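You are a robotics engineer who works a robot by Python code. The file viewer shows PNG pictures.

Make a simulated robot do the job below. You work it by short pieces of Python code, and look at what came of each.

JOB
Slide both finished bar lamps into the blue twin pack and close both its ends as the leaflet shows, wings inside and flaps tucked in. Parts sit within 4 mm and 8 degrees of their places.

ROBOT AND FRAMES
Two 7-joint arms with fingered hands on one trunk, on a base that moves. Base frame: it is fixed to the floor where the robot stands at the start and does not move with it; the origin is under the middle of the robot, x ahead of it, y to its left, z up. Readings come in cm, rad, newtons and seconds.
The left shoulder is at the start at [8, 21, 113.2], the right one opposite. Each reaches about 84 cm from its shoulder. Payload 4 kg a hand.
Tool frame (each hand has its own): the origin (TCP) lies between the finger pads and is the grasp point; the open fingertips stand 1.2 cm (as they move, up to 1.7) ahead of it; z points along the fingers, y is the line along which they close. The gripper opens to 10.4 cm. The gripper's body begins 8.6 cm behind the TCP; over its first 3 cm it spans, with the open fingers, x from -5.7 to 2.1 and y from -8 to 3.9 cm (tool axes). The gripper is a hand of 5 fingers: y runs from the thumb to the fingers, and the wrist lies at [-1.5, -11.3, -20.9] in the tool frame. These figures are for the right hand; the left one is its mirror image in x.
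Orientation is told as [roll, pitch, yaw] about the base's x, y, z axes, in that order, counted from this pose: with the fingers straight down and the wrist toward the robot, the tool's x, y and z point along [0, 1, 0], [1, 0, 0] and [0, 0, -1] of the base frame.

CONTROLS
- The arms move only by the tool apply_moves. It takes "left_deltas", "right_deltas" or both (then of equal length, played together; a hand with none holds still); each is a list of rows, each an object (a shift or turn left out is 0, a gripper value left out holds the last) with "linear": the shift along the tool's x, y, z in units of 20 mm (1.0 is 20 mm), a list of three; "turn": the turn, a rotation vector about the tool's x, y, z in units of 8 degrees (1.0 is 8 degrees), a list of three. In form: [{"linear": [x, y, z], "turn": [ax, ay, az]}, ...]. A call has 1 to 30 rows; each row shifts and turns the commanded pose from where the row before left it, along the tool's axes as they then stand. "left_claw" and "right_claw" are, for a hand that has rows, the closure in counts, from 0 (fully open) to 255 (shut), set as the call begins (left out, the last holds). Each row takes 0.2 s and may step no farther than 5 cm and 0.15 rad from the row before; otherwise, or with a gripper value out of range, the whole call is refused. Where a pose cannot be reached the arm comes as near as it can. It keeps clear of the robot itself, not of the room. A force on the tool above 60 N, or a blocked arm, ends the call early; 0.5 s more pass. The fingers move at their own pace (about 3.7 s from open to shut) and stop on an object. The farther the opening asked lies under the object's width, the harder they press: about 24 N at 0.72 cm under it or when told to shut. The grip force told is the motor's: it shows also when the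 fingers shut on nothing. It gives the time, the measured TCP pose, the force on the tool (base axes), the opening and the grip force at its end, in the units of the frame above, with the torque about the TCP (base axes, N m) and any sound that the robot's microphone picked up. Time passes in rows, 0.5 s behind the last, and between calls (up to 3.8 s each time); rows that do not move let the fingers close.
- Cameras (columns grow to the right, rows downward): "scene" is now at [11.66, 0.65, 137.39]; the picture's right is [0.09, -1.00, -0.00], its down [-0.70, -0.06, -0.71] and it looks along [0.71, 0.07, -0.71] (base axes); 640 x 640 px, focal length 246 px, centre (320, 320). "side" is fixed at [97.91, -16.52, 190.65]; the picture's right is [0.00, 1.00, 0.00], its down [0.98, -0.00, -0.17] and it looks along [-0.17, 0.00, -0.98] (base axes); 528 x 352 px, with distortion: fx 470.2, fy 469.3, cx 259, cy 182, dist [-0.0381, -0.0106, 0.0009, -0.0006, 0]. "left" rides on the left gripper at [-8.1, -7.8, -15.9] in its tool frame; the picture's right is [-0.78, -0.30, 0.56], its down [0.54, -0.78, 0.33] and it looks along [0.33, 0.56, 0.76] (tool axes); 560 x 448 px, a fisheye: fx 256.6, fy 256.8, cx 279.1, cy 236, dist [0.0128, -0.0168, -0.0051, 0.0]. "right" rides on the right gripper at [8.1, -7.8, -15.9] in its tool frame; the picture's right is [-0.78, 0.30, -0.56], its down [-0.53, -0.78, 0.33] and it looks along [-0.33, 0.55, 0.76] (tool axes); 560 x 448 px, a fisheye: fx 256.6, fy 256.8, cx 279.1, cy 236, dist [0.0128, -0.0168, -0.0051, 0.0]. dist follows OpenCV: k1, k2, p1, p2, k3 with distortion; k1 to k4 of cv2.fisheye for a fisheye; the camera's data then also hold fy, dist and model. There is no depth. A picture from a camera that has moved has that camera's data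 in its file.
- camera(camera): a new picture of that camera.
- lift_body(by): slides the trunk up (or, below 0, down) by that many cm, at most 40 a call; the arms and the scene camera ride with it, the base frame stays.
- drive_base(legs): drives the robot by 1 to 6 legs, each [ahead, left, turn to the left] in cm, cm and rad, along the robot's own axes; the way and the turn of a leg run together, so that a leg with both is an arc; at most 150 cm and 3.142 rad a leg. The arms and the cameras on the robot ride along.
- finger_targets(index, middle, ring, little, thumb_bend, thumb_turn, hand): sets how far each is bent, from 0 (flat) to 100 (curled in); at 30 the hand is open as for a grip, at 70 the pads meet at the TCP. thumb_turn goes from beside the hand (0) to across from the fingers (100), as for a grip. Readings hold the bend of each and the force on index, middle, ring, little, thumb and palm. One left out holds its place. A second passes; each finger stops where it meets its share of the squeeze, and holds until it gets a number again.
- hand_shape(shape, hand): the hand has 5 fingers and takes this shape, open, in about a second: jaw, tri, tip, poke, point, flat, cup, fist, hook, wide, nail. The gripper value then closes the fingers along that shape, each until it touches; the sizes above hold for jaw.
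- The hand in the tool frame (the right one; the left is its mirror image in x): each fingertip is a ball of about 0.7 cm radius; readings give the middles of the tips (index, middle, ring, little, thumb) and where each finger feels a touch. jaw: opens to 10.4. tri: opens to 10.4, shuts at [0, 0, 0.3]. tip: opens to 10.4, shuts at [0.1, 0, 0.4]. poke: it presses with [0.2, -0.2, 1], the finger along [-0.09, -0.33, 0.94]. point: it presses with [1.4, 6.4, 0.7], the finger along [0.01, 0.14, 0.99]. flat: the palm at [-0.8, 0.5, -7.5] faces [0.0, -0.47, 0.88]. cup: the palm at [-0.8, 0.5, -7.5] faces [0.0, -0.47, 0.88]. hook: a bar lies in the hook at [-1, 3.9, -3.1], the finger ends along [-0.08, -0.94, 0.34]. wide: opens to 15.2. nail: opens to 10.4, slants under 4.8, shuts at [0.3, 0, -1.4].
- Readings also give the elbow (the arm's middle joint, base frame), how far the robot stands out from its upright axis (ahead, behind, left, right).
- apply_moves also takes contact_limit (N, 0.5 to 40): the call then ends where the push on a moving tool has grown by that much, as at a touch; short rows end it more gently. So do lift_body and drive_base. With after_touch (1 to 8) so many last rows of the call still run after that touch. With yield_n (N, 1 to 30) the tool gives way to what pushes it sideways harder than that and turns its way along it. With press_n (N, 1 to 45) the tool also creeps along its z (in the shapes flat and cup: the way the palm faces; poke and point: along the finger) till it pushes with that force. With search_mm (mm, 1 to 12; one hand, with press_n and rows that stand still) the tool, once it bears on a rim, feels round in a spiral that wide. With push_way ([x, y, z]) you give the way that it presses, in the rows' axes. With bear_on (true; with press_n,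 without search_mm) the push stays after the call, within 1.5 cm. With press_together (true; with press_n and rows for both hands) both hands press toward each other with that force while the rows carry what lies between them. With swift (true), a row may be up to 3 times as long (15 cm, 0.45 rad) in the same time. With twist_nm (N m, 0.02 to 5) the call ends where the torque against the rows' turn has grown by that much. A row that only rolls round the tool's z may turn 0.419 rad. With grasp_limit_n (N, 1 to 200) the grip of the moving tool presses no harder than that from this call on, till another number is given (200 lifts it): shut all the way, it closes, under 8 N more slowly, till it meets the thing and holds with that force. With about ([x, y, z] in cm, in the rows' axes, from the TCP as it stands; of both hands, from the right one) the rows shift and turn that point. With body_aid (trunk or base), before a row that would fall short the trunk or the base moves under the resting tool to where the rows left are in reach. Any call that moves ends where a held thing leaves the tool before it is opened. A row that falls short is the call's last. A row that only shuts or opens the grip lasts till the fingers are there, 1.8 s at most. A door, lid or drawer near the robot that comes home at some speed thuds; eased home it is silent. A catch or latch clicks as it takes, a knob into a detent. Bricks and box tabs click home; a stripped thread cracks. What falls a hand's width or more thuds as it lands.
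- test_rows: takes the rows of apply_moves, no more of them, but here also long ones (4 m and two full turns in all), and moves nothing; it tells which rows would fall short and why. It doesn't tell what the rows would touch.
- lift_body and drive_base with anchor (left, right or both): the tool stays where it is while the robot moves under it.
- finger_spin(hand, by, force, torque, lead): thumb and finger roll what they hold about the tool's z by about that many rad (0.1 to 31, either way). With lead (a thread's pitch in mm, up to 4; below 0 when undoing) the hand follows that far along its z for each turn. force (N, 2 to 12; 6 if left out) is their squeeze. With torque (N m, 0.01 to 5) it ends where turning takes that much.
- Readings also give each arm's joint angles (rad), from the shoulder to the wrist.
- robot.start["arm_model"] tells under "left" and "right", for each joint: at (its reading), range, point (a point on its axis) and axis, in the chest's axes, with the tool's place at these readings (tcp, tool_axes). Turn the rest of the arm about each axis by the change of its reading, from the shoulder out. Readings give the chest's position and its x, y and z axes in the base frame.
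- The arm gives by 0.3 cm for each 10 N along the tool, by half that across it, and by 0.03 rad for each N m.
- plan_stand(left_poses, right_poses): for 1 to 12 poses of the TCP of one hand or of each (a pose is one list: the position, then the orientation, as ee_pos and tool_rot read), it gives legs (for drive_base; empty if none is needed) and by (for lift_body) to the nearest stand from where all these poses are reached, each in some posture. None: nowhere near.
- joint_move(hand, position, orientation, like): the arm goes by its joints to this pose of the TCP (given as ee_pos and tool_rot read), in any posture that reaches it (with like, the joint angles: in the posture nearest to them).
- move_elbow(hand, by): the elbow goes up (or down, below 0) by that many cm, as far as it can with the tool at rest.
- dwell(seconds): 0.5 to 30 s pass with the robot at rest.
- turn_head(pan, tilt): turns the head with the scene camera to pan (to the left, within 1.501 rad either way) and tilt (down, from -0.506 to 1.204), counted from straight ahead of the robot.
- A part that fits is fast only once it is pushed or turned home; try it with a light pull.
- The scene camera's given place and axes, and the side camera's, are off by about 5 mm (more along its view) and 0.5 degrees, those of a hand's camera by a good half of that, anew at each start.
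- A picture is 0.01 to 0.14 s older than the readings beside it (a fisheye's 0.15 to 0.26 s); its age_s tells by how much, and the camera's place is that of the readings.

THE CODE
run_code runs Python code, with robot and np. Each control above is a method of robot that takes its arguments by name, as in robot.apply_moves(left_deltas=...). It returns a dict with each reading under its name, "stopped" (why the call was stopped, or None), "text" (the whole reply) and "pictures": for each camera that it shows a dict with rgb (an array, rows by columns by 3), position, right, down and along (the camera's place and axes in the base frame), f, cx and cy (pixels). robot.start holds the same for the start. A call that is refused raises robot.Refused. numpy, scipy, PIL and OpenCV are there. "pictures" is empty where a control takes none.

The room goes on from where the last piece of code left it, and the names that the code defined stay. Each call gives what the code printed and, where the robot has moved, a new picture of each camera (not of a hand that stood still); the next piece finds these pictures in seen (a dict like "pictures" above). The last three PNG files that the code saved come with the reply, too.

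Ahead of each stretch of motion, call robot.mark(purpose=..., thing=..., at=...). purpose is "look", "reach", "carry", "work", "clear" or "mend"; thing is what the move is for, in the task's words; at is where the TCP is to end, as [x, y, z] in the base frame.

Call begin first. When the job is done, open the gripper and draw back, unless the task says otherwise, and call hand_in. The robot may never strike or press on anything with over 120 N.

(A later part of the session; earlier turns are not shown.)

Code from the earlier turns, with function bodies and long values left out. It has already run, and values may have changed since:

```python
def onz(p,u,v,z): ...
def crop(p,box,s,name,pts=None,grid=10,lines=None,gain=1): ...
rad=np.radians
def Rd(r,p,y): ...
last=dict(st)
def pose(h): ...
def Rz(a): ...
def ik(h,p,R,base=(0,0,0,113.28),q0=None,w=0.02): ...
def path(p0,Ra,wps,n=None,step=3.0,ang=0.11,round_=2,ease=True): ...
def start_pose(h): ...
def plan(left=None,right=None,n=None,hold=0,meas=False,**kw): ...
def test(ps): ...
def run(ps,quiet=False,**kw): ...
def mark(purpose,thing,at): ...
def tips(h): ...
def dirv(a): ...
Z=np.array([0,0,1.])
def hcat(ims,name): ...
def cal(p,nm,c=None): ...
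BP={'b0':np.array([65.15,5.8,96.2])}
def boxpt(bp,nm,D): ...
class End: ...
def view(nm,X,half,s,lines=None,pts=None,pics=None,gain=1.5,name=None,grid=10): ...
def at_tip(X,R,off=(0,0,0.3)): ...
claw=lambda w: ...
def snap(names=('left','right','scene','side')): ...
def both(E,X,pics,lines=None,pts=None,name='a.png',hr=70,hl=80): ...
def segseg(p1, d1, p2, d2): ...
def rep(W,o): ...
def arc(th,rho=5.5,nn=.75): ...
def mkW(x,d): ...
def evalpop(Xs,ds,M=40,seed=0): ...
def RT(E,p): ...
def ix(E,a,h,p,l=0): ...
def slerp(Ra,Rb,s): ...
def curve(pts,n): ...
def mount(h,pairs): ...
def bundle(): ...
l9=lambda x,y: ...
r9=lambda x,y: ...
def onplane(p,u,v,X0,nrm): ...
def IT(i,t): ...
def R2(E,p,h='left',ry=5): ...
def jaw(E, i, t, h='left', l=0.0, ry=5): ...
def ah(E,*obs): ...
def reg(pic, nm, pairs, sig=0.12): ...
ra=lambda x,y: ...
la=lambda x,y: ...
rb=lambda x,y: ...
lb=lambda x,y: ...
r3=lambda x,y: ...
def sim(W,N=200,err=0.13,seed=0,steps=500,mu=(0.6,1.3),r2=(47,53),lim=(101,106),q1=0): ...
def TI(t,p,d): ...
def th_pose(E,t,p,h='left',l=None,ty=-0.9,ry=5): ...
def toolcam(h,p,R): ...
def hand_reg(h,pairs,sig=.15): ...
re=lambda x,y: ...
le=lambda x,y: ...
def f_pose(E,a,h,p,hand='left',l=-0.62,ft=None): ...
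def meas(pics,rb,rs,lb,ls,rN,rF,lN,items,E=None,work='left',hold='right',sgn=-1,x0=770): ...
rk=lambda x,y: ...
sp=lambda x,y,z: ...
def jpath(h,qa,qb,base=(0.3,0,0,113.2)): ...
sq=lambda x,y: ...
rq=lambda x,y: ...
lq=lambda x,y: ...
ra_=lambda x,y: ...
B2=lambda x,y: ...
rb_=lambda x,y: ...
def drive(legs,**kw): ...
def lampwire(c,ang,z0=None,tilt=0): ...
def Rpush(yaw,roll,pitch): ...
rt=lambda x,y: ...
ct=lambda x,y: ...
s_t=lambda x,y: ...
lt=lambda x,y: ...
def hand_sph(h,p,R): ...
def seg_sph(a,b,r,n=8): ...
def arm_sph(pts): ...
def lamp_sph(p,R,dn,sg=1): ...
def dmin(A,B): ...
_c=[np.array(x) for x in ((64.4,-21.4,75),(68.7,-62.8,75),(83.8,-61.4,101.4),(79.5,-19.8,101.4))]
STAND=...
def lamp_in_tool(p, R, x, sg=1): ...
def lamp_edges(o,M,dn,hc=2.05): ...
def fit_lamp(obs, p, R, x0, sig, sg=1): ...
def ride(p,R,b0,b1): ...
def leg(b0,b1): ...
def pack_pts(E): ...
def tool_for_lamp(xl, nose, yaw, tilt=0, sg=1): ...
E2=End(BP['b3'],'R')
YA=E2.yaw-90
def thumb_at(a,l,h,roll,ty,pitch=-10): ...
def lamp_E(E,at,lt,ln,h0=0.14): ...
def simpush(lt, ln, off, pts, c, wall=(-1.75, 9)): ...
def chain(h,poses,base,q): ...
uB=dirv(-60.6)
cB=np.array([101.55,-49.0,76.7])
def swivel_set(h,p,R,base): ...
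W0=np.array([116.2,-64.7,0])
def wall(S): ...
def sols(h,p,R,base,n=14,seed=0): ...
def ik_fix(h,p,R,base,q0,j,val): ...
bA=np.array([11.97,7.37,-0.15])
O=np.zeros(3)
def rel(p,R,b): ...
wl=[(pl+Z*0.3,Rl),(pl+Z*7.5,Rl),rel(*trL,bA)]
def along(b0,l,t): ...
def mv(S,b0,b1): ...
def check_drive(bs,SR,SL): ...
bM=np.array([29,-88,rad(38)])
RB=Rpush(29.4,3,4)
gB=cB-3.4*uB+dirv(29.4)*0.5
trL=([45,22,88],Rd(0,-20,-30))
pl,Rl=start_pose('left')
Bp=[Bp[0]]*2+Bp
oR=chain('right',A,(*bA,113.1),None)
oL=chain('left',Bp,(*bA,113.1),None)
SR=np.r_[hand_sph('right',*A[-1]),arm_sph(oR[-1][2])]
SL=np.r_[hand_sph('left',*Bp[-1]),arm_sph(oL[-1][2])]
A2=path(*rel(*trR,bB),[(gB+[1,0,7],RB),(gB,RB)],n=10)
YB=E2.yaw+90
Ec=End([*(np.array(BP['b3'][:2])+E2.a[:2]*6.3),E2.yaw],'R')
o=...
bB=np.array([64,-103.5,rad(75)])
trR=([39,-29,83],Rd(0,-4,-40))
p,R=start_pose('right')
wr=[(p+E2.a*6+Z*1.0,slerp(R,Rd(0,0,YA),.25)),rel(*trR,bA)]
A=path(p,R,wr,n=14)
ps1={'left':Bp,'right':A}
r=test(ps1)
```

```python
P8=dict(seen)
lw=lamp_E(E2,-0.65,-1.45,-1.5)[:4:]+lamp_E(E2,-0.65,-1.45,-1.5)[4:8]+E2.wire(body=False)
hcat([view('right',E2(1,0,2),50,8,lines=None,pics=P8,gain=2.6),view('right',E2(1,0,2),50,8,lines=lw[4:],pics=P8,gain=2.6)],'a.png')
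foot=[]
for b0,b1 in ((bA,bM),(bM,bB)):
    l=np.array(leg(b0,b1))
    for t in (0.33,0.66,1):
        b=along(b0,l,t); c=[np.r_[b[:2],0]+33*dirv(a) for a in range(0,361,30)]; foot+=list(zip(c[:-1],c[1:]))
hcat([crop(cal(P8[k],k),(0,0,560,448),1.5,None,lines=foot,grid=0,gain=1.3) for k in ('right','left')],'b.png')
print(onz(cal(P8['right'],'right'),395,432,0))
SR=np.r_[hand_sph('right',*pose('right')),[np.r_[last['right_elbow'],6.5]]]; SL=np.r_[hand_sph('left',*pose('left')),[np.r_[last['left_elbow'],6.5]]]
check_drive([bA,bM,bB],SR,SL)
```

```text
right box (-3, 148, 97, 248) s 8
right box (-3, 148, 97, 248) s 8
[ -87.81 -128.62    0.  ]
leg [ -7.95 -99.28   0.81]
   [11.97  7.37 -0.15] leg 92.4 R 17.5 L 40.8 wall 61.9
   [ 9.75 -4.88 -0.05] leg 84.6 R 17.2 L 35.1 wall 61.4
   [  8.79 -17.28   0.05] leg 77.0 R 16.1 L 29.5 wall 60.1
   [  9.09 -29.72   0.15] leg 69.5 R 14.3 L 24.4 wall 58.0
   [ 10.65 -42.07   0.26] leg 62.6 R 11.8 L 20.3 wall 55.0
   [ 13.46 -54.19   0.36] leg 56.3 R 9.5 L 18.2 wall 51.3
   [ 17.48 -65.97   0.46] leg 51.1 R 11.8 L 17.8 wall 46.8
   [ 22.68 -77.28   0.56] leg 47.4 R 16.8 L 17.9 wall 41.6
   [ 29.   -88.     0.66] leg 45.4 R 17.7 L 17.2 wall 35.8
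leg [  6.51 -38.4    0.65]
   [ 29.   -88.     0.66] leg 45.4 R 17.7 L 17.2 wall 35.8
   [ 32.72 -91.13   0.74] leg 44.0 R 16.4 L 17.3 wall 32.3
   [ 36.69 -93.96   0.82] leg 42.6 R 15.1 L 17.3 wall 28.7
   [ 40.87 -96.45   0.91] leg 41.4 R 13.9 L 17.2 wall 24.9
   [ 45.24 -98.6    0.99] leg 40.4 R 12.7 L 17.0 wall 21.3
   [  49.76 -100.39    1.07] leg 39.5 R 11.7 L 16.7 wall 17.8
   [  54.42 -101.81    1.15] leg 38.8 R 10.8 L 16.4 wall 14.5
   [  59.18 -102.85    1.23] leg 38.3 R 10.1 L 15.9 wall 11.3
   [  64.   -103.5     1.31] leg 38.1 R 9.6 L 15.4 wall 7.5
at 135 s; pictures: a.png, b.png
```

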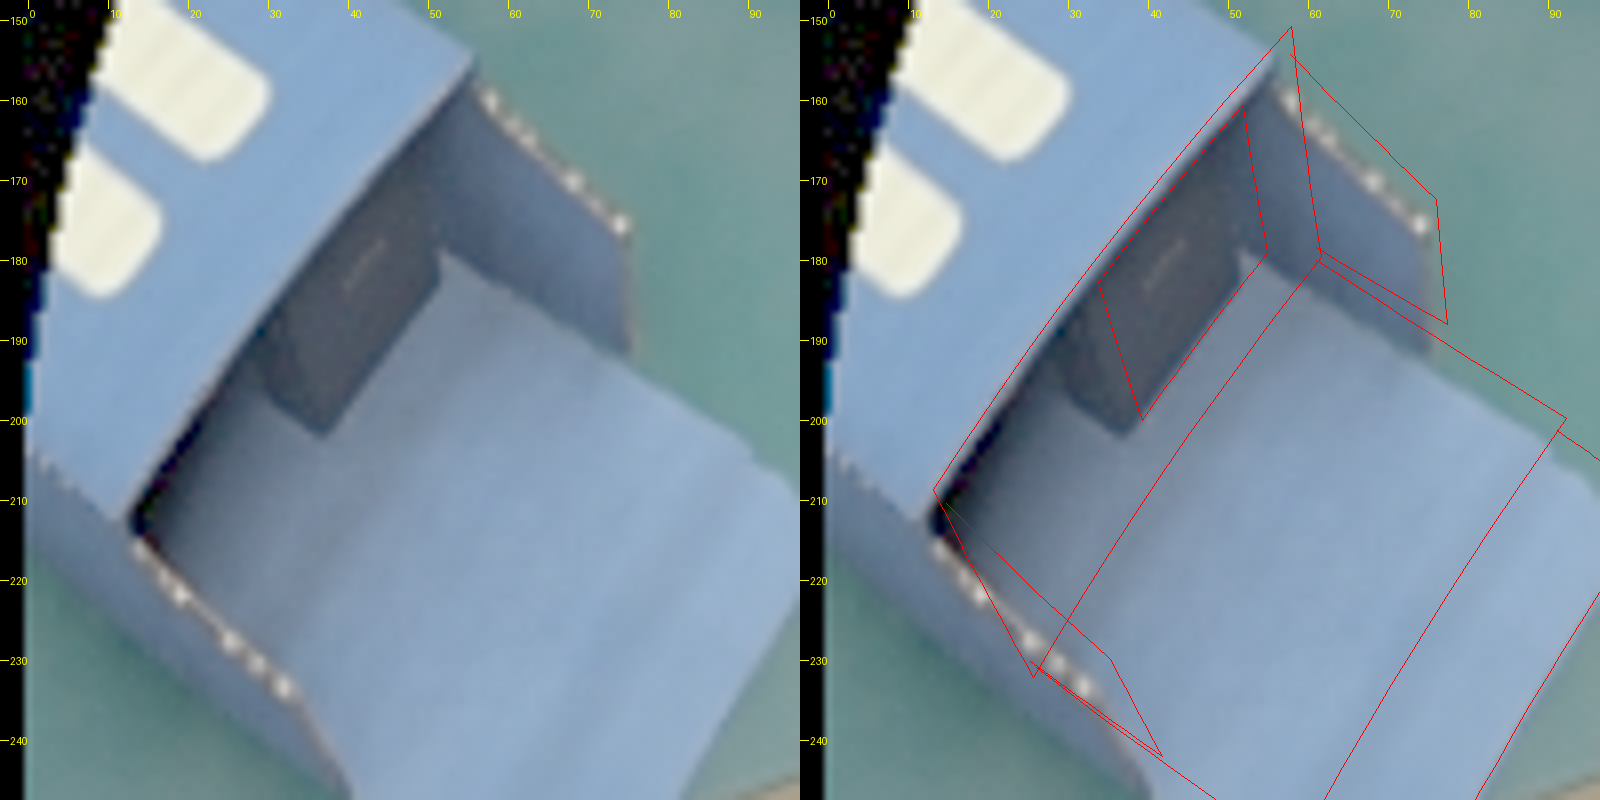

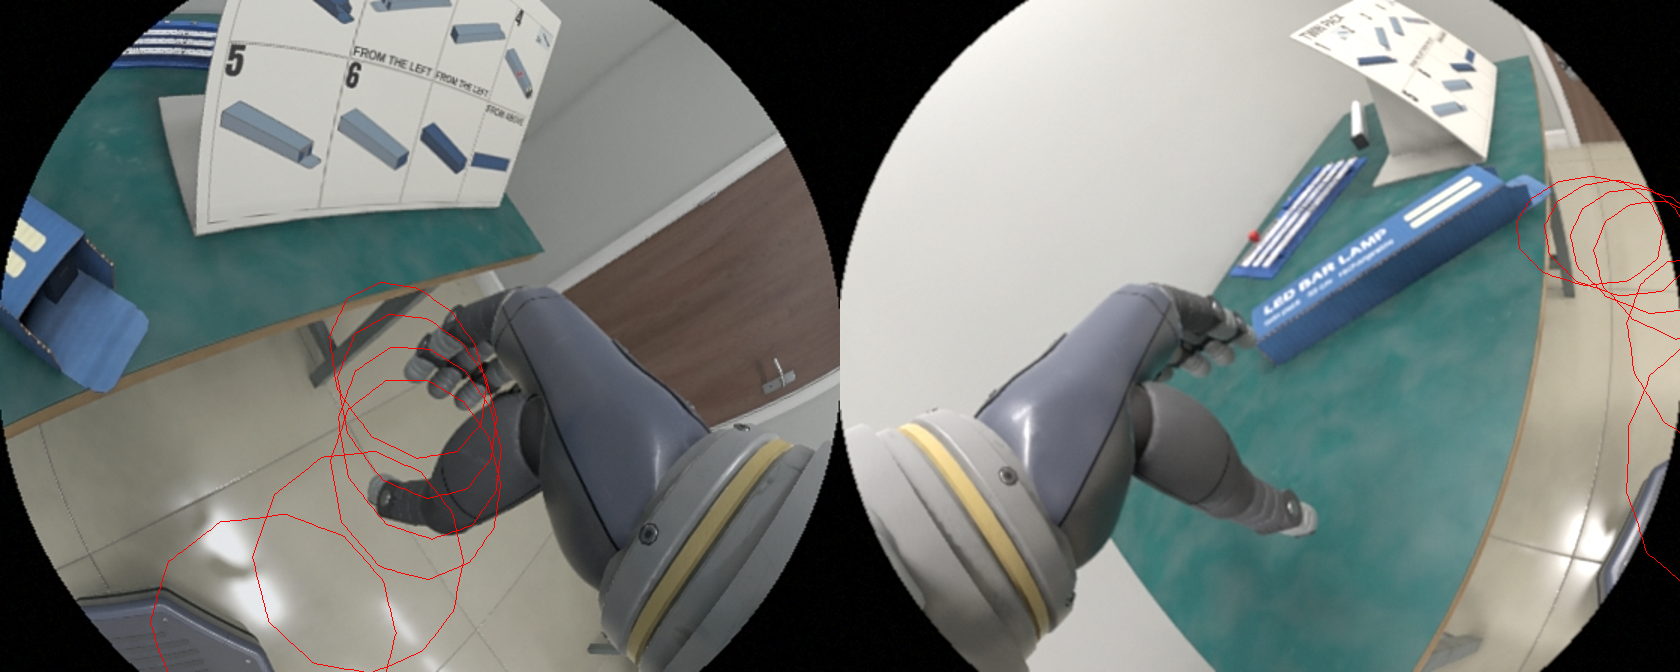

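```python
def base_now(): return np.array(last['robot x, y, heading'],float)
print(base_now())
mark('reach','second bar lamp',rel(*trR,bB)[0])
r=drive([leg(base_now(),bM)])
if not r['stopped'] and np.linalg.norm(base_now()[:2]-bM[:2])<6:
    r=drive([leg(base_now(),bB)])
```

```text
[11.97  7.37 -0.15]
t 139.9 stopped: None
left pos [50.4, -41.32, 88.02] rot [  0.1 -19.8   7.3] F [-0.3, 0.5, 0.8] T [0.0, -0.03, 0.04] w 9.14 gf 0.0 ff [0.1, 0.0, 0.0, 0.0, 0.1, 0.0] q [-0.522, 0.377, 1.154, 2.084, 0.569, -1.772, -0.953] elb [31.92, -65.55, 84.88]
right pos [76.36, -85.59, 82.94] rot [ 0.1 -3.9 -2.4] F [0.3, -0.1, 0.3] T [-0.01, 0.03, -0.03] w 5.11 gf 0.1 ff [0.1, 0.0, 0.0, 0.1, 0.0, 0.0] q [1.436, 0.731, -1.787, 2.25, 0.047, -1.765, 1.246] elb [60.23, -114.41, 91.19]
  | robot x, y, heading: [27.79, -86.46, 0.652]
  | chest position: [28.4, -86.58, 113.09]
  | cut short: leg 1
t 142.5 stopped: None
left pos [54.6, -54.28, 88.15] rot [  0.1 -19.7  43.9] F [-0.7, 0.0, -0.1] T [0.02, -0.06, 0.0] w 9.14 gf 0.0 ff [0.0, 0.1, 0.0, 0.1, 0.0, 0.1] q [-0.52, 0.377, 1.155, 2.084, 0.571, -1.772, -0.953] elb [54.24, -84.64, 85.01]
right pos [101.79, -74.18, 83.07] rot [ 0.3 -3.8 34.2] F [0.1, -0.6, 0.4] T [0.0, 0.0, 0.01] w 5.11 gf 0.1 ff [0.1, 0.0, 0.0, 0.0, 0.1, 0.1] q [1.435, 0.731, -1.787, 2.25, 0.047, -1.765, 1.246] elb [106.36, -106.85, 91.16]
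  | robot x, y, heading: [63.83, -103.33, 1.288]
  | chest position: [63.84, -103.66, 113.16]
at 143 s; pictures: scene, right, left, side
```

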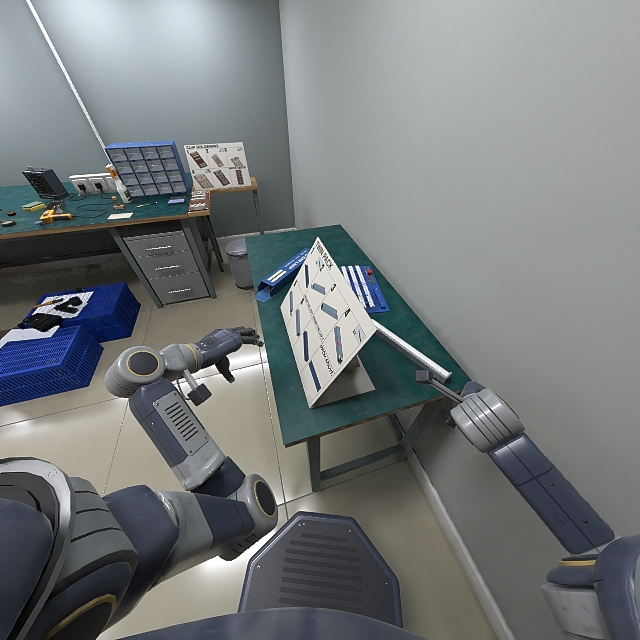

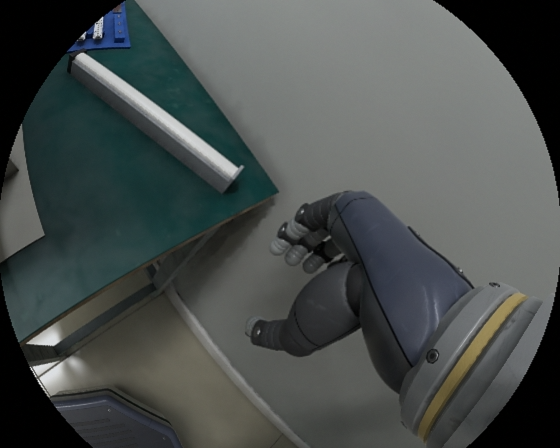

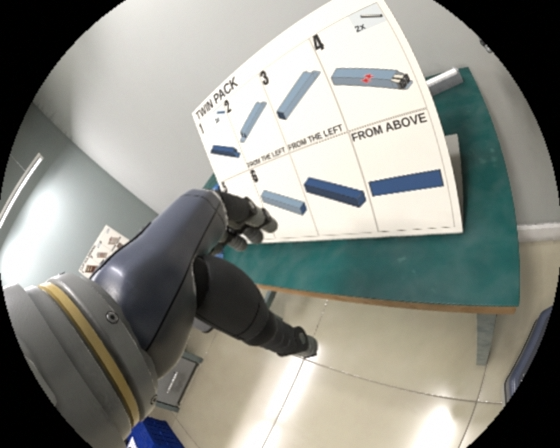

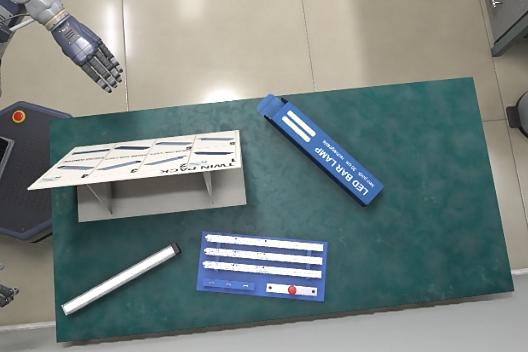

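```python
P9=dict(seen)
lwB=lampwire((101.55,-49.0),-60.6)+[(_c[i],_c[(i+1)%4]) for i in range(4)]+[(W0+dirv(96)*-60,W0+dirv(96)*110),(W0+dirv(96)*-60+Z*8,W0+dirv(96)*110+Z*8)]
hcat([view('right',(102,-52,76),(110,90),4,lines=lwB,pics=P9),crop(P9['left'],(325,50,425,110),9,None,grid=0)],'a.png')
crop(cal(P9['scene'],'scene'),(260,220,560,640),3,'b.png',lines=lwB,grid=0,gain=1.3)
bB=base_now()
A2=path(*pose('right'),[(np.array([102.3,-60,83.3]),slerp(pose('right')[1],RB,.7)),(gB+[0.8,-0.5,5.5],RB)],n=11); o=chain('right',A2+[(gB,RB)],(*bB,113.1),None)
for (p,R),k in zip(A2+[(gB,RB)],o): S=np.r_[hand_sph('right',p,R),arm_sph(k[2])]; print(p.round(0),k[0].round(2),round(k[1],2),k[2][3].round(0),round(dmin(S,STAND),1),round(wall(S),1))
```

```text
right box (37, 35, 257, 215) s 4
[102. -74.  83.] [ 1.44  0.73 -1.8   2.26  0.05 -1.77  1.25] 0.0 [ 106. -106.   91.] 9.9 8.4
[102. -72.  83.] [ 1.33  0.73 -1.69  2.19  0.08 -1.78  1.25] 0.0 [ 106. -104.   91.] 8.2 7.9
[102. -70.  83.] [ 1.21  0.74 -1.59  2.12  0.12 -1.79  1.26] 0.0 [ 107. -102.   91.] 6.5 7.3
[102. -67.  83.] [ 1.09  0.77 -1.49  2.03  0.16 -1.79  1.28] 0.0 [107. -99.  92.] 5.0 6.7
[102. -65.  83.] [ 0.97  0.81 -1.4   1.92  0.21 -1.78  1.3 ] 0.0 [107. -96.  92.] 4.4 6.1
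[102. -62.  83.] [ 0.86  0.86 -1.32  1.8   0.25 -1.76  1.31] 0.0 [107. -94.  93.] 4.9 5.8
[102. -59.  83.] [ 0.76  0.9  -1.27  1.68  0.29 -1.73  1.33] 0.0 [107. -91.  94.] 5.4 5.7
[102. -56.  83.] [ 0.66  0.94 -1.22  1.55  0.32 -1.69  1.34] 0.0 [107. -89.  95.] 4.6 5.9
[102. -53.  83.] [ 0.58  0.99 -1.19  1.43  0.34 -1.64  1.34] 0.0 [106. -87.  96.] 4.4 5.8
[101. -50.  83.] [ 0.5   1.03 -1.16  1.3   0.36 -1.6   1.35] 0.0 [105. -85.  97.] 4.5 5.7
[101. -48.  82.] [ 0.43  1.06 -1.14  1.19  0.38 -1.55  1.34] 0.0 [105. -83.  98.] 4.7 5.6
[101. -46.  82.] [ 0.36  1.1  -1.12  1.08  0.39 -1.51  1.33] 0.0 [104. -81.  99.] 4.8 5.6
[100. -46.  77.] [ 0.32  1.03 -1.15  0.98  0.35 -1.39  1.38] 0.0 [102. -82.  97.] 4.3 6.3
at 143 s; pictures: a.png, b.png
```

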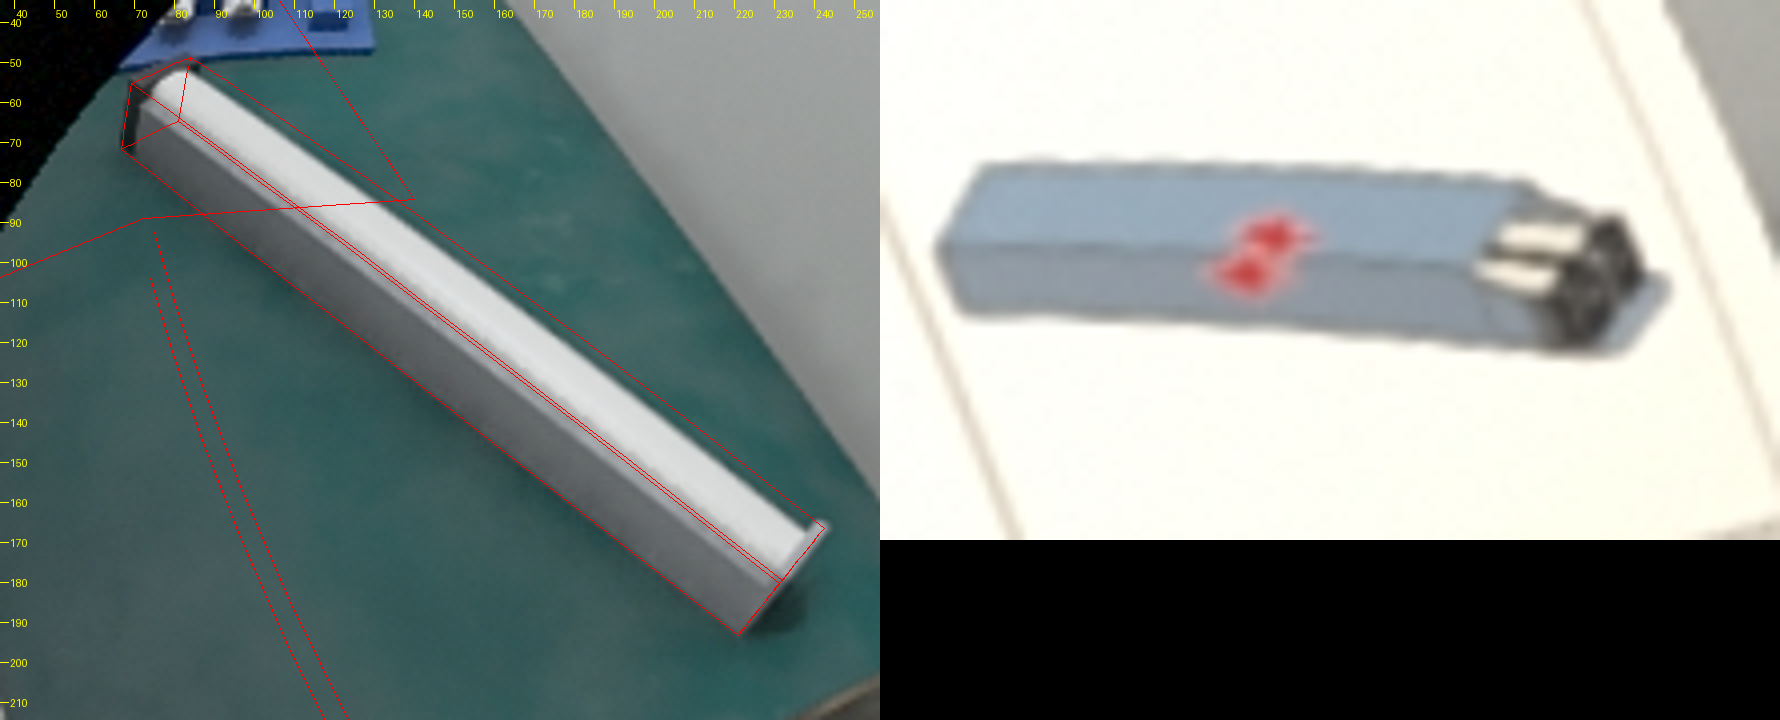

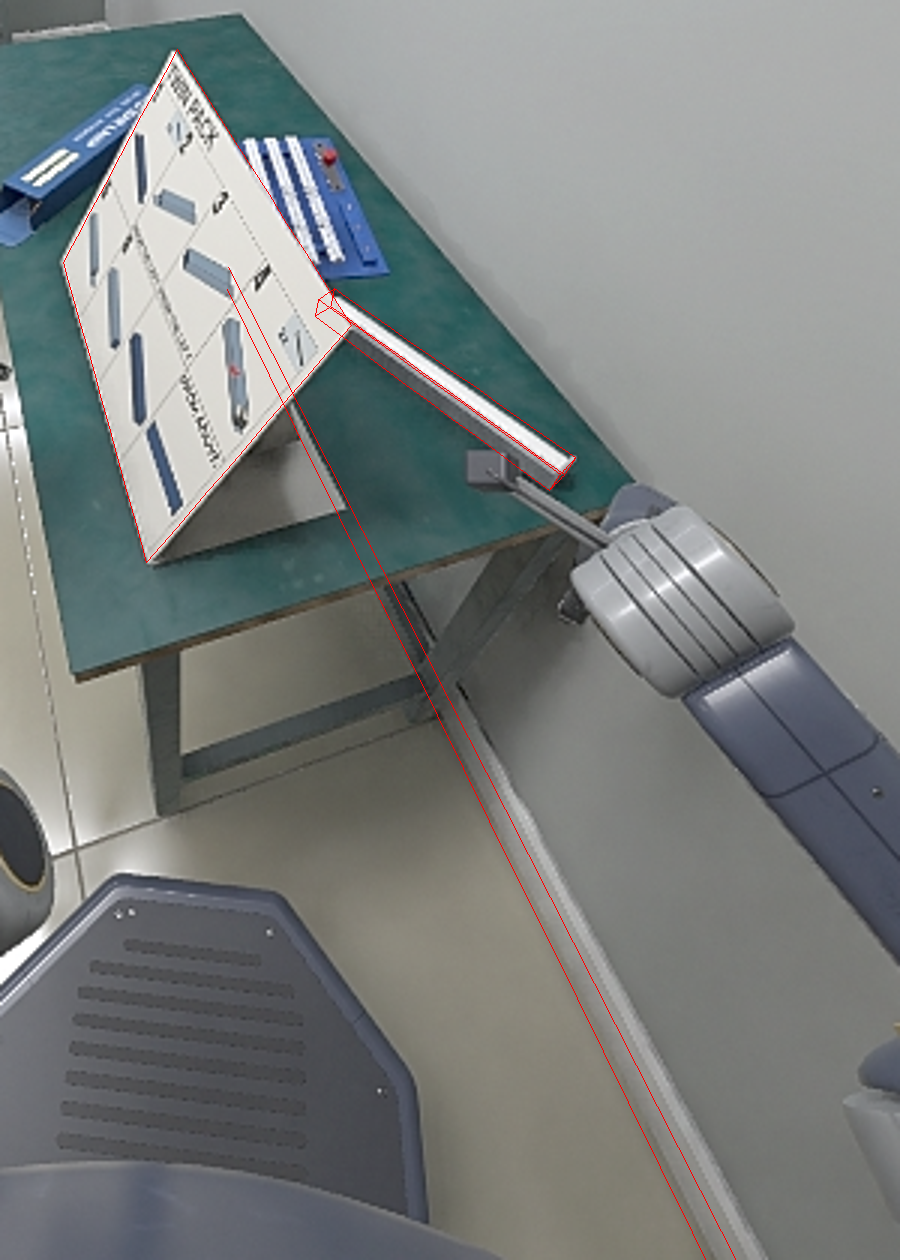

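```python
RB=Rpush(31.5,3,4); gB=cB-3.4*uB+dirv(29.4)*0.4; gB[2]=76.72
ps=plan(right=[(np.array([102.3,-60,83.3]),slerp(pose('right')[1],RB,.7)),(gB+uB*0.8-dirv(29.4)*0.1+Z*5.5,RB),(gB+Z*2.5-dirv(29.4)*0.15,RB),(gB,RB)],step=2.3,round_=1)
print(np.array([[(k[0]-cB)@uB,(k[0]-cB)@dirv(29.4),k[0][2]] for k in ps['right']]).round(1).T)
r=test(ps)
if r['text'].startswith('every row'):
    mark('reach','second bar lamp',gB)
    run(ps)
```

```text
[[ 22.1  20.9  19.6  18.1  16.4  14.6  12.8  10.8   8.7   6.6   4.4   2.3   0.3  -1.5  -2.7  -3.2  -3.4  -3.4]
 [-12.2 -11.4 -10.6  -9.7  -8.7  -7.6  -6.5  -5.3  -4.3  -3.4  -2.5  -1.7  -0.9  -0.2   0.2   0.3   0.3   0.4]
 [ 83.1  83.1  83.1  83.1  83.2  83.2  83.2  83.3  83.2  83.   82.8  82.6  82.5  82.1  81.1  79.6  78.1  76.7]]
n 17 every row is in reach
right fingertips at the last pose, as now bent (base frame): [[102.9, -43.7, 76.0], [103.8, -45.2, 75.9], [104.7, -46.6, 76.2], [105.8, -47.8, 77.3], [97.5, -47.7, 76.5]]
right err [ 0.22 -0.1  -0.16] [-0.16 -0.35 -0.23]
t 146.3 stopped: None
right pos [100.45, -45.94, 76.56] rot [ 2.7  3.8 31.5] F [-0.6, 0.7, -0.4] T [-0.05, 0.02, 0.03] w 5.11 gf 0.1 ff [0.0, 0.0, 0.0, 0.1, 0.0, 0.0] q [0.319, 1.011, -1.108, 0.977, 0.312, -1.377, 1.328] elb [101.9, -82.21, 96.62]
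  | right joints allow a turn about the tool's z of: [0.873, -1.92]
  | robot x, y, heading: [63.85, -103.34, 1.288]
  | chest position: [64.01, -103.46, 113.09]
at 146 s; pictures: scene, right, side
```

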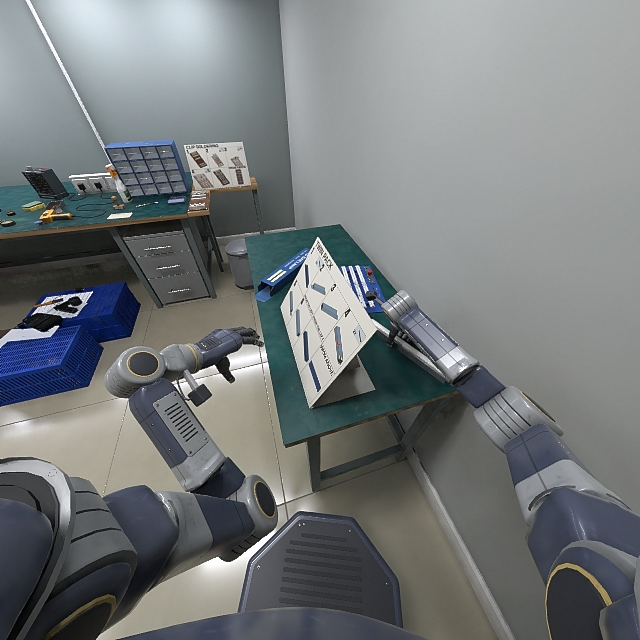

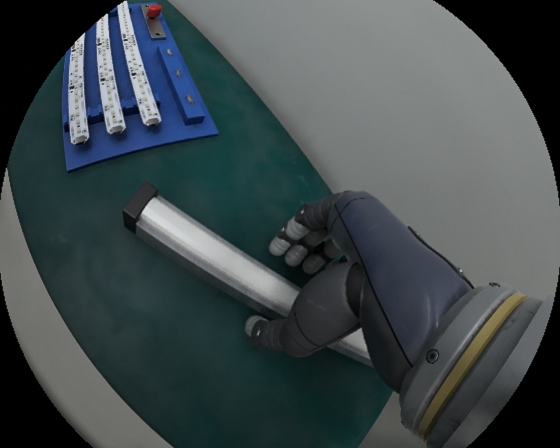

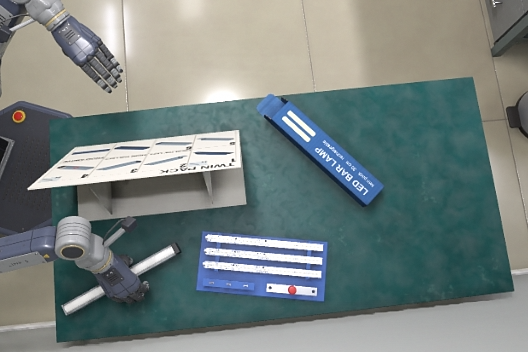

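```python
ps={'right':[start_pose('right')]*6}
run(ps,right_claw=255,grasp_limit_n=17)
print(last['right_fingertips'])
```

```text
right err [ 0.19 -0.1  -0.14] [0.08 0.14 0.14]
t 149.0 stopped: None
right pos [100.42, -45.94, 76.58] rot [ 3.2  4.1 31.9] F [0.9, 0.1, 1.8] T [0.02, 0.0, 0.15] w 1.38 gf 17.1 ff [9.7, 3.5, 2.4, 2.9, 18.2, 0.1] q [0.323, 1.009, -1.105, 0.979, 0.319, -1.372, 1.319] elb [101.68, -82.24, 96.14]
  | right_touch: [[0.71, 0.66, 0.43], [-1.01, 0.59, 0.44], [-2.68, 0.53, 0.14], [-4.31, 0.27, -1.08], [0.0, -2.08, 0.4]]
  | right joints allow a turn about the tool's z of: [0.873, -1.92]
  | robot x, y, heading: [63.85, -103.34, 1.288]
  | chest position: [64.01, -103.5, 113.09]
[[0.65, 1.13, 0.44], [-1.07, 1.12, 0.36], [-2.85, 0.97, -0.02], [-4.31, 0.8, -1.2], [0.03, -2.59, 0.3]]
at 149 s; pictures: scene, right, side
```

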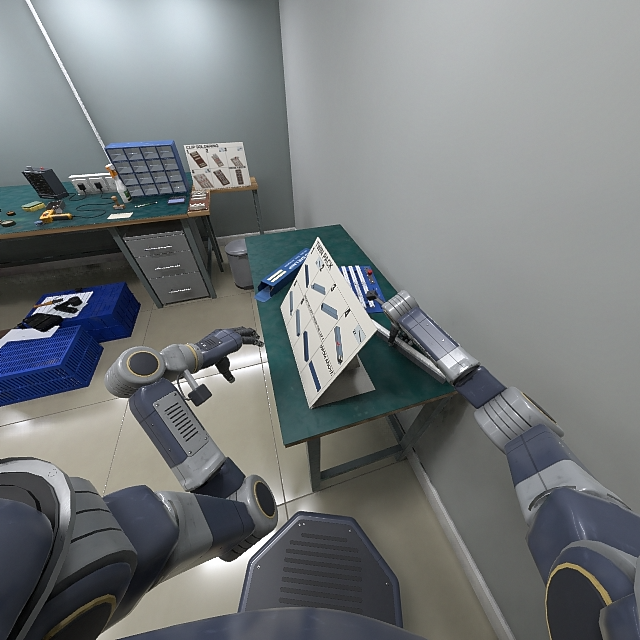

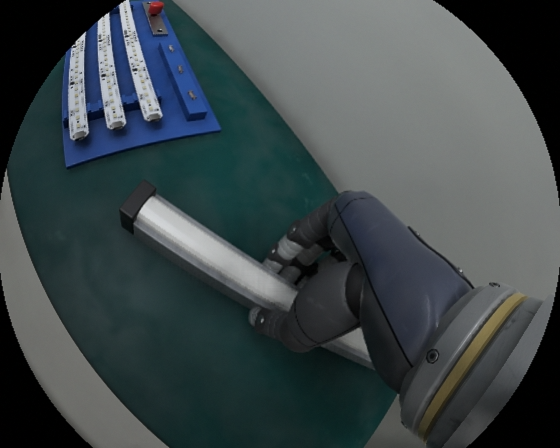

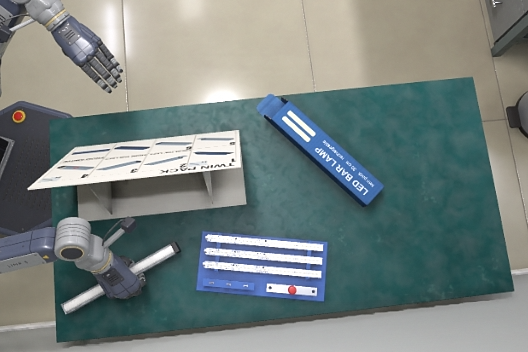

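```python
Pa=dict(seen)
p,R=start_pose('right')
wB=[(gB+uB*0.5+Z*5.5,RB),(np.array([102.0,-60,84]),RB),(np.array([100.5,-76,85]),Rd(0,0,34))]
A=path(p,R,wB,step=2.5,round_=1); o=chain('right',A,(*bB,113.1),None)
print([(round(dmin(np.r_[hand_sph('right',*a),arm_sph(k[2])],STAND),1),round(wall(np.r_[hand_sph('right',*a),arm_sph(k[2]),lamp_sph(*a,18.5,-1)]),1)) for a,k in zip(A,o)][::2]); qT=o[-1][0]; print(qT.round(2))
for bC,cz in [(np.array([10,-24,0.0]),113.1),(np.array([10,-24,0.0]),103),(np.array([10,-28,rad(5)]),103),(np.array([12,-26,rad(-8)]),103),(np.array([12,-32,rad(0)]),100)]:
    print(bC,cz); q=qT; cur=ride(*A[-1],bB,bC)
    for nm,w in [('mid',(np.array([45,-36,84]),Rd(0,0,40))),('pre',(E2(24,1.5,3),Rd(0,0,YB))),('in',(E2(7.8,1.5,2),Rd(0,0,YB))),('behind',(E2(23,4,2),Rpush(YB,-12,-10))),('home',(E2(0,4,2),Rpush(YB,-30,-10))),('wings',(Ec(2,0,2),Rpush(YB,-45,0))),('t58',(Ec(3,0,1),R2(Ec,58,'right'))),('t75',(Ec(1,0,4),R2(Ec,75,'right'))),('t51',(Ec(1,0,4),R2(Ec,51,'right')))]:
        o=chain('right',path(*cur,[w],n=14),(*bC,cz),q); q=o[-1][0]; cur=w
        print('  ',nm,q.round(2),round(max(k[1] for k in o),2),o[-1][2][3].round(0))
    print('   L',ik('left',E2(-15,0,2.6),Rd(0,0,YA),(*bC,cz))[:2],ik('left',Ec(-15,0,2.6),Rd(0,0,YA),(*bC,cz))[:2])
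```

```text
[(np.float64(4.4), np.float64(4.4)), (np.float64(4.0), np.float64(4.3)), (np.float64(4.4), np.float64(4.2)), (np.float64(4.7), np.float64(4.2)), (np.float64(5.6), np.float64(4.1)), (np.float64(5.1), np.float64(4.4)), (np.float64(4.6), np.float64(5.1)), (np.float64(6.6), np.float64(5.8)), (np.float64(9.3), np.float64(6.3))]
[ 1.4   0.69 -1.67  2.33  0.13 -1.91  1.17]
[ 10. -24.   0.] 113.1
   mid [ 1.3   0.96 -1.79  2.3   0.78 -1.21  0.3 ] 0.0 [ 23. -69.  96.]
   pre [ 0.59  1.08 -1.65  1.63  1.71 -1.39 -1.4 ] 0.0 [ 39. -62.  99.]
   in [-0.    1.18 -1.44  0.88  1.84 -1.41 -1.6 ] 0.0 [ 46. -47. 102.]
   behind [ 0.73  0.92 -1.67  1.64  1.74 -1.31 -1.65] 0.0 [ 35. -63.  95.]
   home [ 0.02  1.02 -1.28  0.87  1.91 -1.13 -2.1 ] 0.0 [ 43. -47.  97.]
   wings [ 0.6   0.8  -1.51  1.46  1.62 -0.92 -2.11] 0.0 [ 35. -59.  92.]
   t58 [ 1.79  0.22 -2.35  1.43  2.54 -0.52 -2.36] 0.0 [ 15. -53.  84.]
   t75 [ 1.87  0.04 -2.29  1.19  2.61 -0.91 -2.55] 0.0 [ 16. -47.  83.]
   t51 [ 1.4   0.27 -2.05  1.58  2.09 -0.26 -1.81] 0.0 [ 18. -54.  84.]
   L (array([-0.13,  0.82,  0.75,  1.11,  0.09, -1.54, -1.24]), np.float64(5.271005602044067e-05)) (array([-0.34,  0.67,  0.8 ,  1.36,  0.12, -1.59, -1.15]), np.float64(3.483426689038292e-05))
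[ 10. -24.   0.] 103
   mid [ 1.1   1.29 -1.34  2.36  1.22 -1.36  0.5 ] 0.0 [ 29. -71.  94.]
   pre [ 0.56  1.2  -1.41  1.73  1.84 -1.57 -1.21] 0.0 [ 41. -61.  92.]
   in [ 0.03  1.32 -1.32  1.01  1.87 -1.55 -1.43] 0.0 [ 47. -48.  95.]
   behind [ 0.68  1.02 -1.42  1.79  1.83 -1.46 -1.42] 0.0 [ 37. -63.  87.]
   home [ 0.06  1.14 -1.18  1.05  1.86 -1.24 -1.85] 0.0 [ 45. -49.  90.]
   wings [ 0.56  0.93 -1.33  1.64  1.59 -1.07 -1.84] 0.0 [ 37. -59.  85.]
   t58 [ 1.7   0.28 -2.25  1.78  2.   -0.31 -1.72] 0.0 [ 15. -54.  75.]
   t75 [ 1.87  0.12 -2.34  1.59  2.52 -0.61 -2.33] 0.0 [ 15. -49.  73.]
   t51 [ 0.88  0.85 -1.96  1.88  2.22  0.29 -1.38] 0.0 [ 31. -64.  84.]
   L (array([-0.11,  0.96,  0.66,  1.22,  0.05, -1.77, -1.12]), np.float64(4.84924794814966e-05)) (array([-0.28,  0.84,  0.69,  1.47,  0.06, -1.84, -1.04]), np.float64(3.560706116195333e-05))
[ 10.   -28.     0.09] 103
   mid [ 1.03  1.31 -1.35  2.41  1.13 -1.41  0.69] 0.0 [ 35. -73.  95.]
   pre [ 0.56  1.2  -1.41  1.76  1.82 -1.51 -1.12] 0.0 [ 44. -63.  92.]
   in [ 0.05  1.32 -1.32  1.01  1.86 -1.51 -1.37] 0.0 [ 49. -49.  95.]
   behind [ 0.68  1.02 -1.43  1.82  1.79 -1.38 -1.33] 0.0 [ 40. -64.  87.]
   home [ 0.08  1.14 -1.19  1.06  1.83 -1.18 -1.79] 0.0 [ 47. -50.  90.]
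   wings [ 0.57  0.94 -1.37  1.66  1.52 -0.99 -1.73] 0.0 [ 40. -61.  85.]
   t58 [ 1.78  0.26 -2.37  1.79  2.05 -0.2  -1.81] 0.0 [ 18. -57.  74.]
   t75 [ 1.87  0.13 -2.4   1.59  2.71 -0.53 -2.55] 0.0 [ 18. -53.  73.]
   t51 [ 0.96  0.62 -1.88  1.88  2.61  0.27 -1.97] 0.0 [ 30. -63.  79.]
   L (array([-0.09,  1.03,  0.63,  1.07,  0.06, -1.73, -1.17]), np.float64(5.852534282575413e-05)) (array([-0.25,  0.89,  0.66,  1.35,  0.08, -1.82, -1.1 ]), np.float64(4.01687501394229e-05))
[ 12.   -26.    -0.14] 103
   mid [ 0.8   1.33 -1.36  2.31  1.16 -1.36  0.62] 0.0 [ 33. -73.  96.]
   pre [ 0.31  1.22 -1.4   1.65  1.84 -1.53 -1.2 ] 0.0 [ 42. -62.  92.]
   in [-0.22  1.34 -1.31  0.87  1.88 -1.55 -1.47] 0.0 [ 46. -47.  96.]
   behind [ 0.42  1.05 -1.39  1.72  1.82 -1.42 -1.39] 0.0 [ 38. -63.  88.]
   home [-0.19  1.18 -1.16  0.92  1.88 -1.22 -1.89] 0.0 [ 45. -48.  91.]
   wings [ 0.3   0.97 -1.32  1.56  1.59 -1.02 -1.81] 0.0 [ 38. -60.  86.]
   t58 [ 0.83 -0.28 -1.14  1.72  1.41 -0.74 -1.58] 0.0 [ 11. -41.  74.]
   t75 [ 1.12 -0.34 -1.36  1.52  1.85 -0.9  -2.05] 0.0 [ 12. -39.  75.]
   t51 [ 1.22 -0.29 -1.6   1.81  0.97 -0.76 -1.13] 0.0 [ 13. -40.  74.]
   L (array([ 0.05,  0.89,  0.71,  1.4 ,  0.08, -1.91, -1.2 ]), np.float64(4.2217812679735924e-05)) (array([-0.12,  0.76,  0.76,  1.65,  0.1 , -1.98, -1.12]), np.float64(3.302184535029562e-05))
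[ 12. -32.   0.] 100
   mid [ 0.66  1.46 -1.25  2.34  1.19 -1.5   0.92] 0.0 [ 43. -73.  96.]
   pre [ 0.28  1.25 -1.32  1.68  1.83 -1.51 -1.  ] 0.0 [ 47. -63.  90.]
   in [-0.2   1.38 -1.26  0.87  1.85 -1.54 -1.34] 0.0 [ 49. -49.  94.]
   behind [ 0.39  1.07 -1.32  1.78  1.78 -1.36 -1.19] 0.0 [ 44. -65.  85.]
   home [-0.16  1.22 -1.12  0.95  1.81 -1.18 -1.74] 0.0 [ 48. -50.  89.]
   wings [ 0.29  1.02 -1.29  1.62  1.48 -0.97 -1.58] 0.0 [ 44. -62.  84.]
   t58 [ 0.75 -0.24 -1.21  1.8   1.26 -0.47 -1.38] 0.0 [ 13. -49.  71.]
   t75 [ 1.07 -0.35 -1.4   1.61  1.89 -0.68 -2.1 ] 0.0 [ 13. -45.  72.]
   t51 [ 1.24 -0.47 -1.6   1.87  0.71 -0.73 -1.05] 0.0 [ 14. -41.  73.]
   L (array([ 0.08,  1.04,  0.63,  1.19,  0.08, -1.9 , -1.23]), np.float64(5.270218461862363e-05)) (array([-0.05,  0.9 ,  0.64,  1.47,  0.12, -2.01, -1.14]), np.float64(5.122923248254134e-05))
at 149 s; pictures: none, as the robot has not moved
```

```python
for bC,cz in [(np.array([5,-16,0.0]),113.1),(np.array([6,-10,0.0]),113.1),(np.array([7,-4,0.0]),113.1),(np.array([5,-12,0.0]),106)]:
    print(bC,cz); q=qT; cur=ride(*A[-1],bB,bC)
    for nm,w in [('mid',(np.array([44,-34,84]),Rd(0,0,40))),('pre',(E2(24,1.5,3),Rd(0,0,YB))),('in',(E2(7.8,1.5,2),Rd(0,0,YB))),('behind',(E2(23,4,2),Rpush(YB,-12,-10))),('home',(E2(0,4,2),Rpush(YB,-30,-10))),('wings',(Ec(2,0,2),Rpush(YB,-45,0))),('t58',(Ec(3,0,1),R2(Ec,58,'right'))),('t75',(Ec(1,0,4),R2(Ec,75,'right'))),('t51',(Ec(1,0,4),R2(Ec,51,'right')))]:
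        o=chain('right',path(*cur,[w],n=14),(*bC,cz),q); q=o[-1][0]; cur=w
        print('  ',nm,q.round(2),round(max(k[1] for k in o),2),o[-1][2][3].round(0))
    print('   L',ik('left',E2(-15,0,2.6),Rd(0,0,YA),(*bC,cz))[:2],ik('left',Ec(-15,0,2.6),Rd(0,0,YA),(*bC,cz))[:2])
```

```text
[  5. -16.   0.] 113.1
   mid [ 1.41  1.01 -1.67  2.15  1.04 -1.14  0.01] 0.0 [ 15. -63.  97.]
   pre [ 0.74  1.11 -1.59  1.48  1.76 -1.55 -1.65] 0.0 [ 32. -57. 100.]
   in [ 0.11  1.2  -1.43  0.76  1.85 -1.54 -1.8 ] 0.0 [ 41. -42. 102.]
   behind [ 0.85  0.96 -1.58  1.48  1.81 -1.51 -1.88] 0.0 [ 28. -57.  96.]
   home [ 0.12  1.06 -1.25  0.73  1.97 -1.31 -2.27] 0.0 [ 39. -42.  98.]
   wings [ 0.69  0.84 -1.39  1.31  1.75 -1.13 -2.34] 0.0 [ 29. -53.  93.]
   t58 [ 1.32 -0.05 -1.24  1.32  1.8  -1.01 -1.9 ] 0.0 [ 11. -35.  83.]
   t75 [ 0.92  0.17 -1.2   1.09  2.57 -1.04 -2.38] 0.0 [ 14. -42.  83.]
   t51 [ 1.28  0.1  -1.43  1.48  1.7  -0.75 -1.58] 0.0 [ 12. -40.  83.]
   L (array([-0.22,  0.93,  0.7 ,  0.89,  0.02, -1.35, -1.09]), np.float64(6.978583455367462e-05)) (array([-0.42,  0.79,  0.74,  1.15,  0.03, -1.41, -1.  ]), np.float64(4.552725738882394e-05))
[  6. -10.   0.] 113.1
   mid [ 1.62  1.07 -1.67  2.11  1.24 -1.11 -0.25] 0.0 [ 11. -57.  99.]
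   pre [ 0.92  1.13 -1.64  1.52  1.77 -1.61 -1.76] 0.0 [ 29. -54. 100.]
   in [ 0.31  1.19 -1.48  0.92  1.85 -1.56 -1.82] 0.0 [ 40. -41. 102.]
   behind [ 1.02  0.99 -1.63  1.5   1.83 -1.59 -1.99] 0.0 [ 26. -54.  97.]
   home [ 0.32  1.04 -1.31  0.87  1.96 -1.36 -2.28] 0.0 [ 38. -41.  98.]
   wings [ 0.87  0.84 -1.43  1.34  1.78 -1.23 -2.42] 0.0 [ 27. -49.  93.]
   t58 [ 1.81  0.19 -1.81  1.33  2.06 -1.   -1.93] 0.0 [ 11. -36.  84.]
   t75 [ 1.28  0.18 -1.37  1.11  2.45 -1.17 -2.24] 0.0 [ 14. -36.  84.]
   t51 [ 1.57  0.33 -1.75  1.5   1.98 -0.73 -1.66] 0.0 [ 12. -41.  85.]
   L (array([-0.36,  0.89,  0.7 ,  0.95,  0.  , -1.32, -0.98]), np.float64(6.117796790807461e-05)) (array([-0.55,  0.77,  0.73,  1.17, -0.  , -1.35, -0.88]), np.float64(4.35143264999893e-05))
[ 7. -4.  0.] 113.1
   mid [ 1.77  1.1  -1.63  2.02  1.42 -1.15 -0.51] 0.0 [  8. -51. 100.]
   pre [ 1.07  1.15 -1.66  1.52  1.76 -1.68 -1.89] 0.0 [ 27. -50. 101.]
   in [ 0.49  1.18 -1.51  1.02  1.83 -1.61 -1.88] 0.0 [ 39. -40. 102.]
   behind [ 1.17  1.02 -1.64  1.48  1.84 -1.69 -2.11] 0.0 [ 23. -49.  98.]
   home [ 0.5   1.02 -1.36  0.96  1.96 -1.43 -2.32] 0.0 [ 37. -39.  97.]
   wings [ 1.02  0.85 -1.45  1.34  1.82 -1.35 -2.52] 0.0 [ 25. -45.  93.]
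   t58 [ 1.81  0.24 -1.66  1.29  2.06 -1.16 -1.89] 0.0 [ 12. -32.  84.]
   t75 [ 1.43  0.23 -1.38  1.09  2.4  -1.3  -2.15] 0.0 [ 14. -32.  84.]
   t51 [ 1.71  0.35 -1.7   1.48  1.97 -0.93 -1.65] 0.0 [ 12. -35.  85.]
   L (array([-0.49,  0.88,  0.69,  0.97, -0.04, -1.27, -0.87]), np.float64(5.8757811769180386e-05)) (array([-0.67,  0.78,  0.71,  1.15, -0.05, -1.29, -0.76]), np.float64(4.589205472050519e-05))
[  5. -12.   0.] 106
   mid [ 1.44  1.21 -1.42  2.15  1.37 -1.24 -0.06] 0.0 [ 15. -61.  95.]
   pre [ 0.83  1.2  -1.46  1.57  1.85 -1.72 -1.6 ] 0.0 [ 30. -55.  95.]
   in [ 0.26  1.3  -1.38  0.93  1.88 -1.66 -1.71] 0.0 [ 40. -42.  98.]
   behind [ 0.93  1.05 -1.45  1.58  1.9  -1.68 -1.79] 0.0 [ 27. -55.  91.]
   home [ 0.28  1.13 -1.22  0.94  1.95 -1.41 -2.12] 0.0 [ 38. -42.  93.]
   wings [ 0.78  0.92 -1.3   1.44  1.78 -1.28 -2.22] 0.0 [ 29. -51.  88.]
   t58 [ 1.51 -0.08 -1.26  1.56  1.61 -1.13 -1.6 ] 0.0 [ 11. -30.  76.]
   t75 [ 1.3   0.11 -1.33  1.38  2.26 -1.02 -2.02] 0.0 [ 12. -36.  76.]
   t51 [ 1.36  0.27 -1.49  1.69  1.64 -0.74 -1.27] 0.0 [ 13. -41.  77.]
   L (array([-0.3 ,  1.  ,  0.64,  0.99, -0.02, -1.48, -0.95]), np.float64(6.163984716927628e-05)) (array([-0.48,  0.89,  0.66,  1.22, -0.03, -1.53, -0.86]), np.float64(4.4699199926526215e-05))
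at 149 s; pictures: none, as the robot has not moved
```

```python
ps={'right':A}; r=test(ps)
if r['text'].startswith('every row'):
    mark('carry','second bar lamp',A[-1][0])
    r=run({'right':A[:5]})
    print(last['right_fingertips'])
```

```text
n 17 every row is in reach
right fingertips at the last pose, as now bent (base frame): [[101.3, -75.0, 84.5], [102.2, -76.4, 84.5], [103.1, -77.9, 84.9], [103.8, -79.2, 86.1], [98.5, -77.6, 84.6]]
right err [ 0.15 -0.33 -0.13] [ 0.08  0.14 -0.26]
t 150.3 stopped: None
right pos [100.8, -48.24, 82.16] rot [ 3.2  4.1 31.5] F [-0.7, -0.5, -1.7] T [0.0, 0.04, 0.0] w 1.35 gf 16.6 ff [11.3, 3.4, 1.8, 0.6, 17.1, 0.1] q [0.412, 1.045, -1.094, 1.182, 0.353, -1.543, 1.299] elb [103.54, -83.11, 97.38]
  | right_touch: [[0.77, 0.72, 0.62], [-1.04, 0.58, 0.41], [-2.78, 0.51, 0.04], [-4.17, 0.38, -0.82], [0.04, -1.95, 0.32]]
  | right joints allow a turn about the tool's z of: [1.047, -2.269]
  | robot x, y, heading: [63.84, -103.34, 1.288]
  | chest position: [64.02, -103.48, 113.09]
[[0.64, 1.11, 0.46], [-1.02, 1.14, 0.38], [-2.85, 0.97, -0.02], [-4.21, 0.53, -1.32], [0.02, -2.48, 0.32]]
at 150 s; pictures: scene, right, side
```

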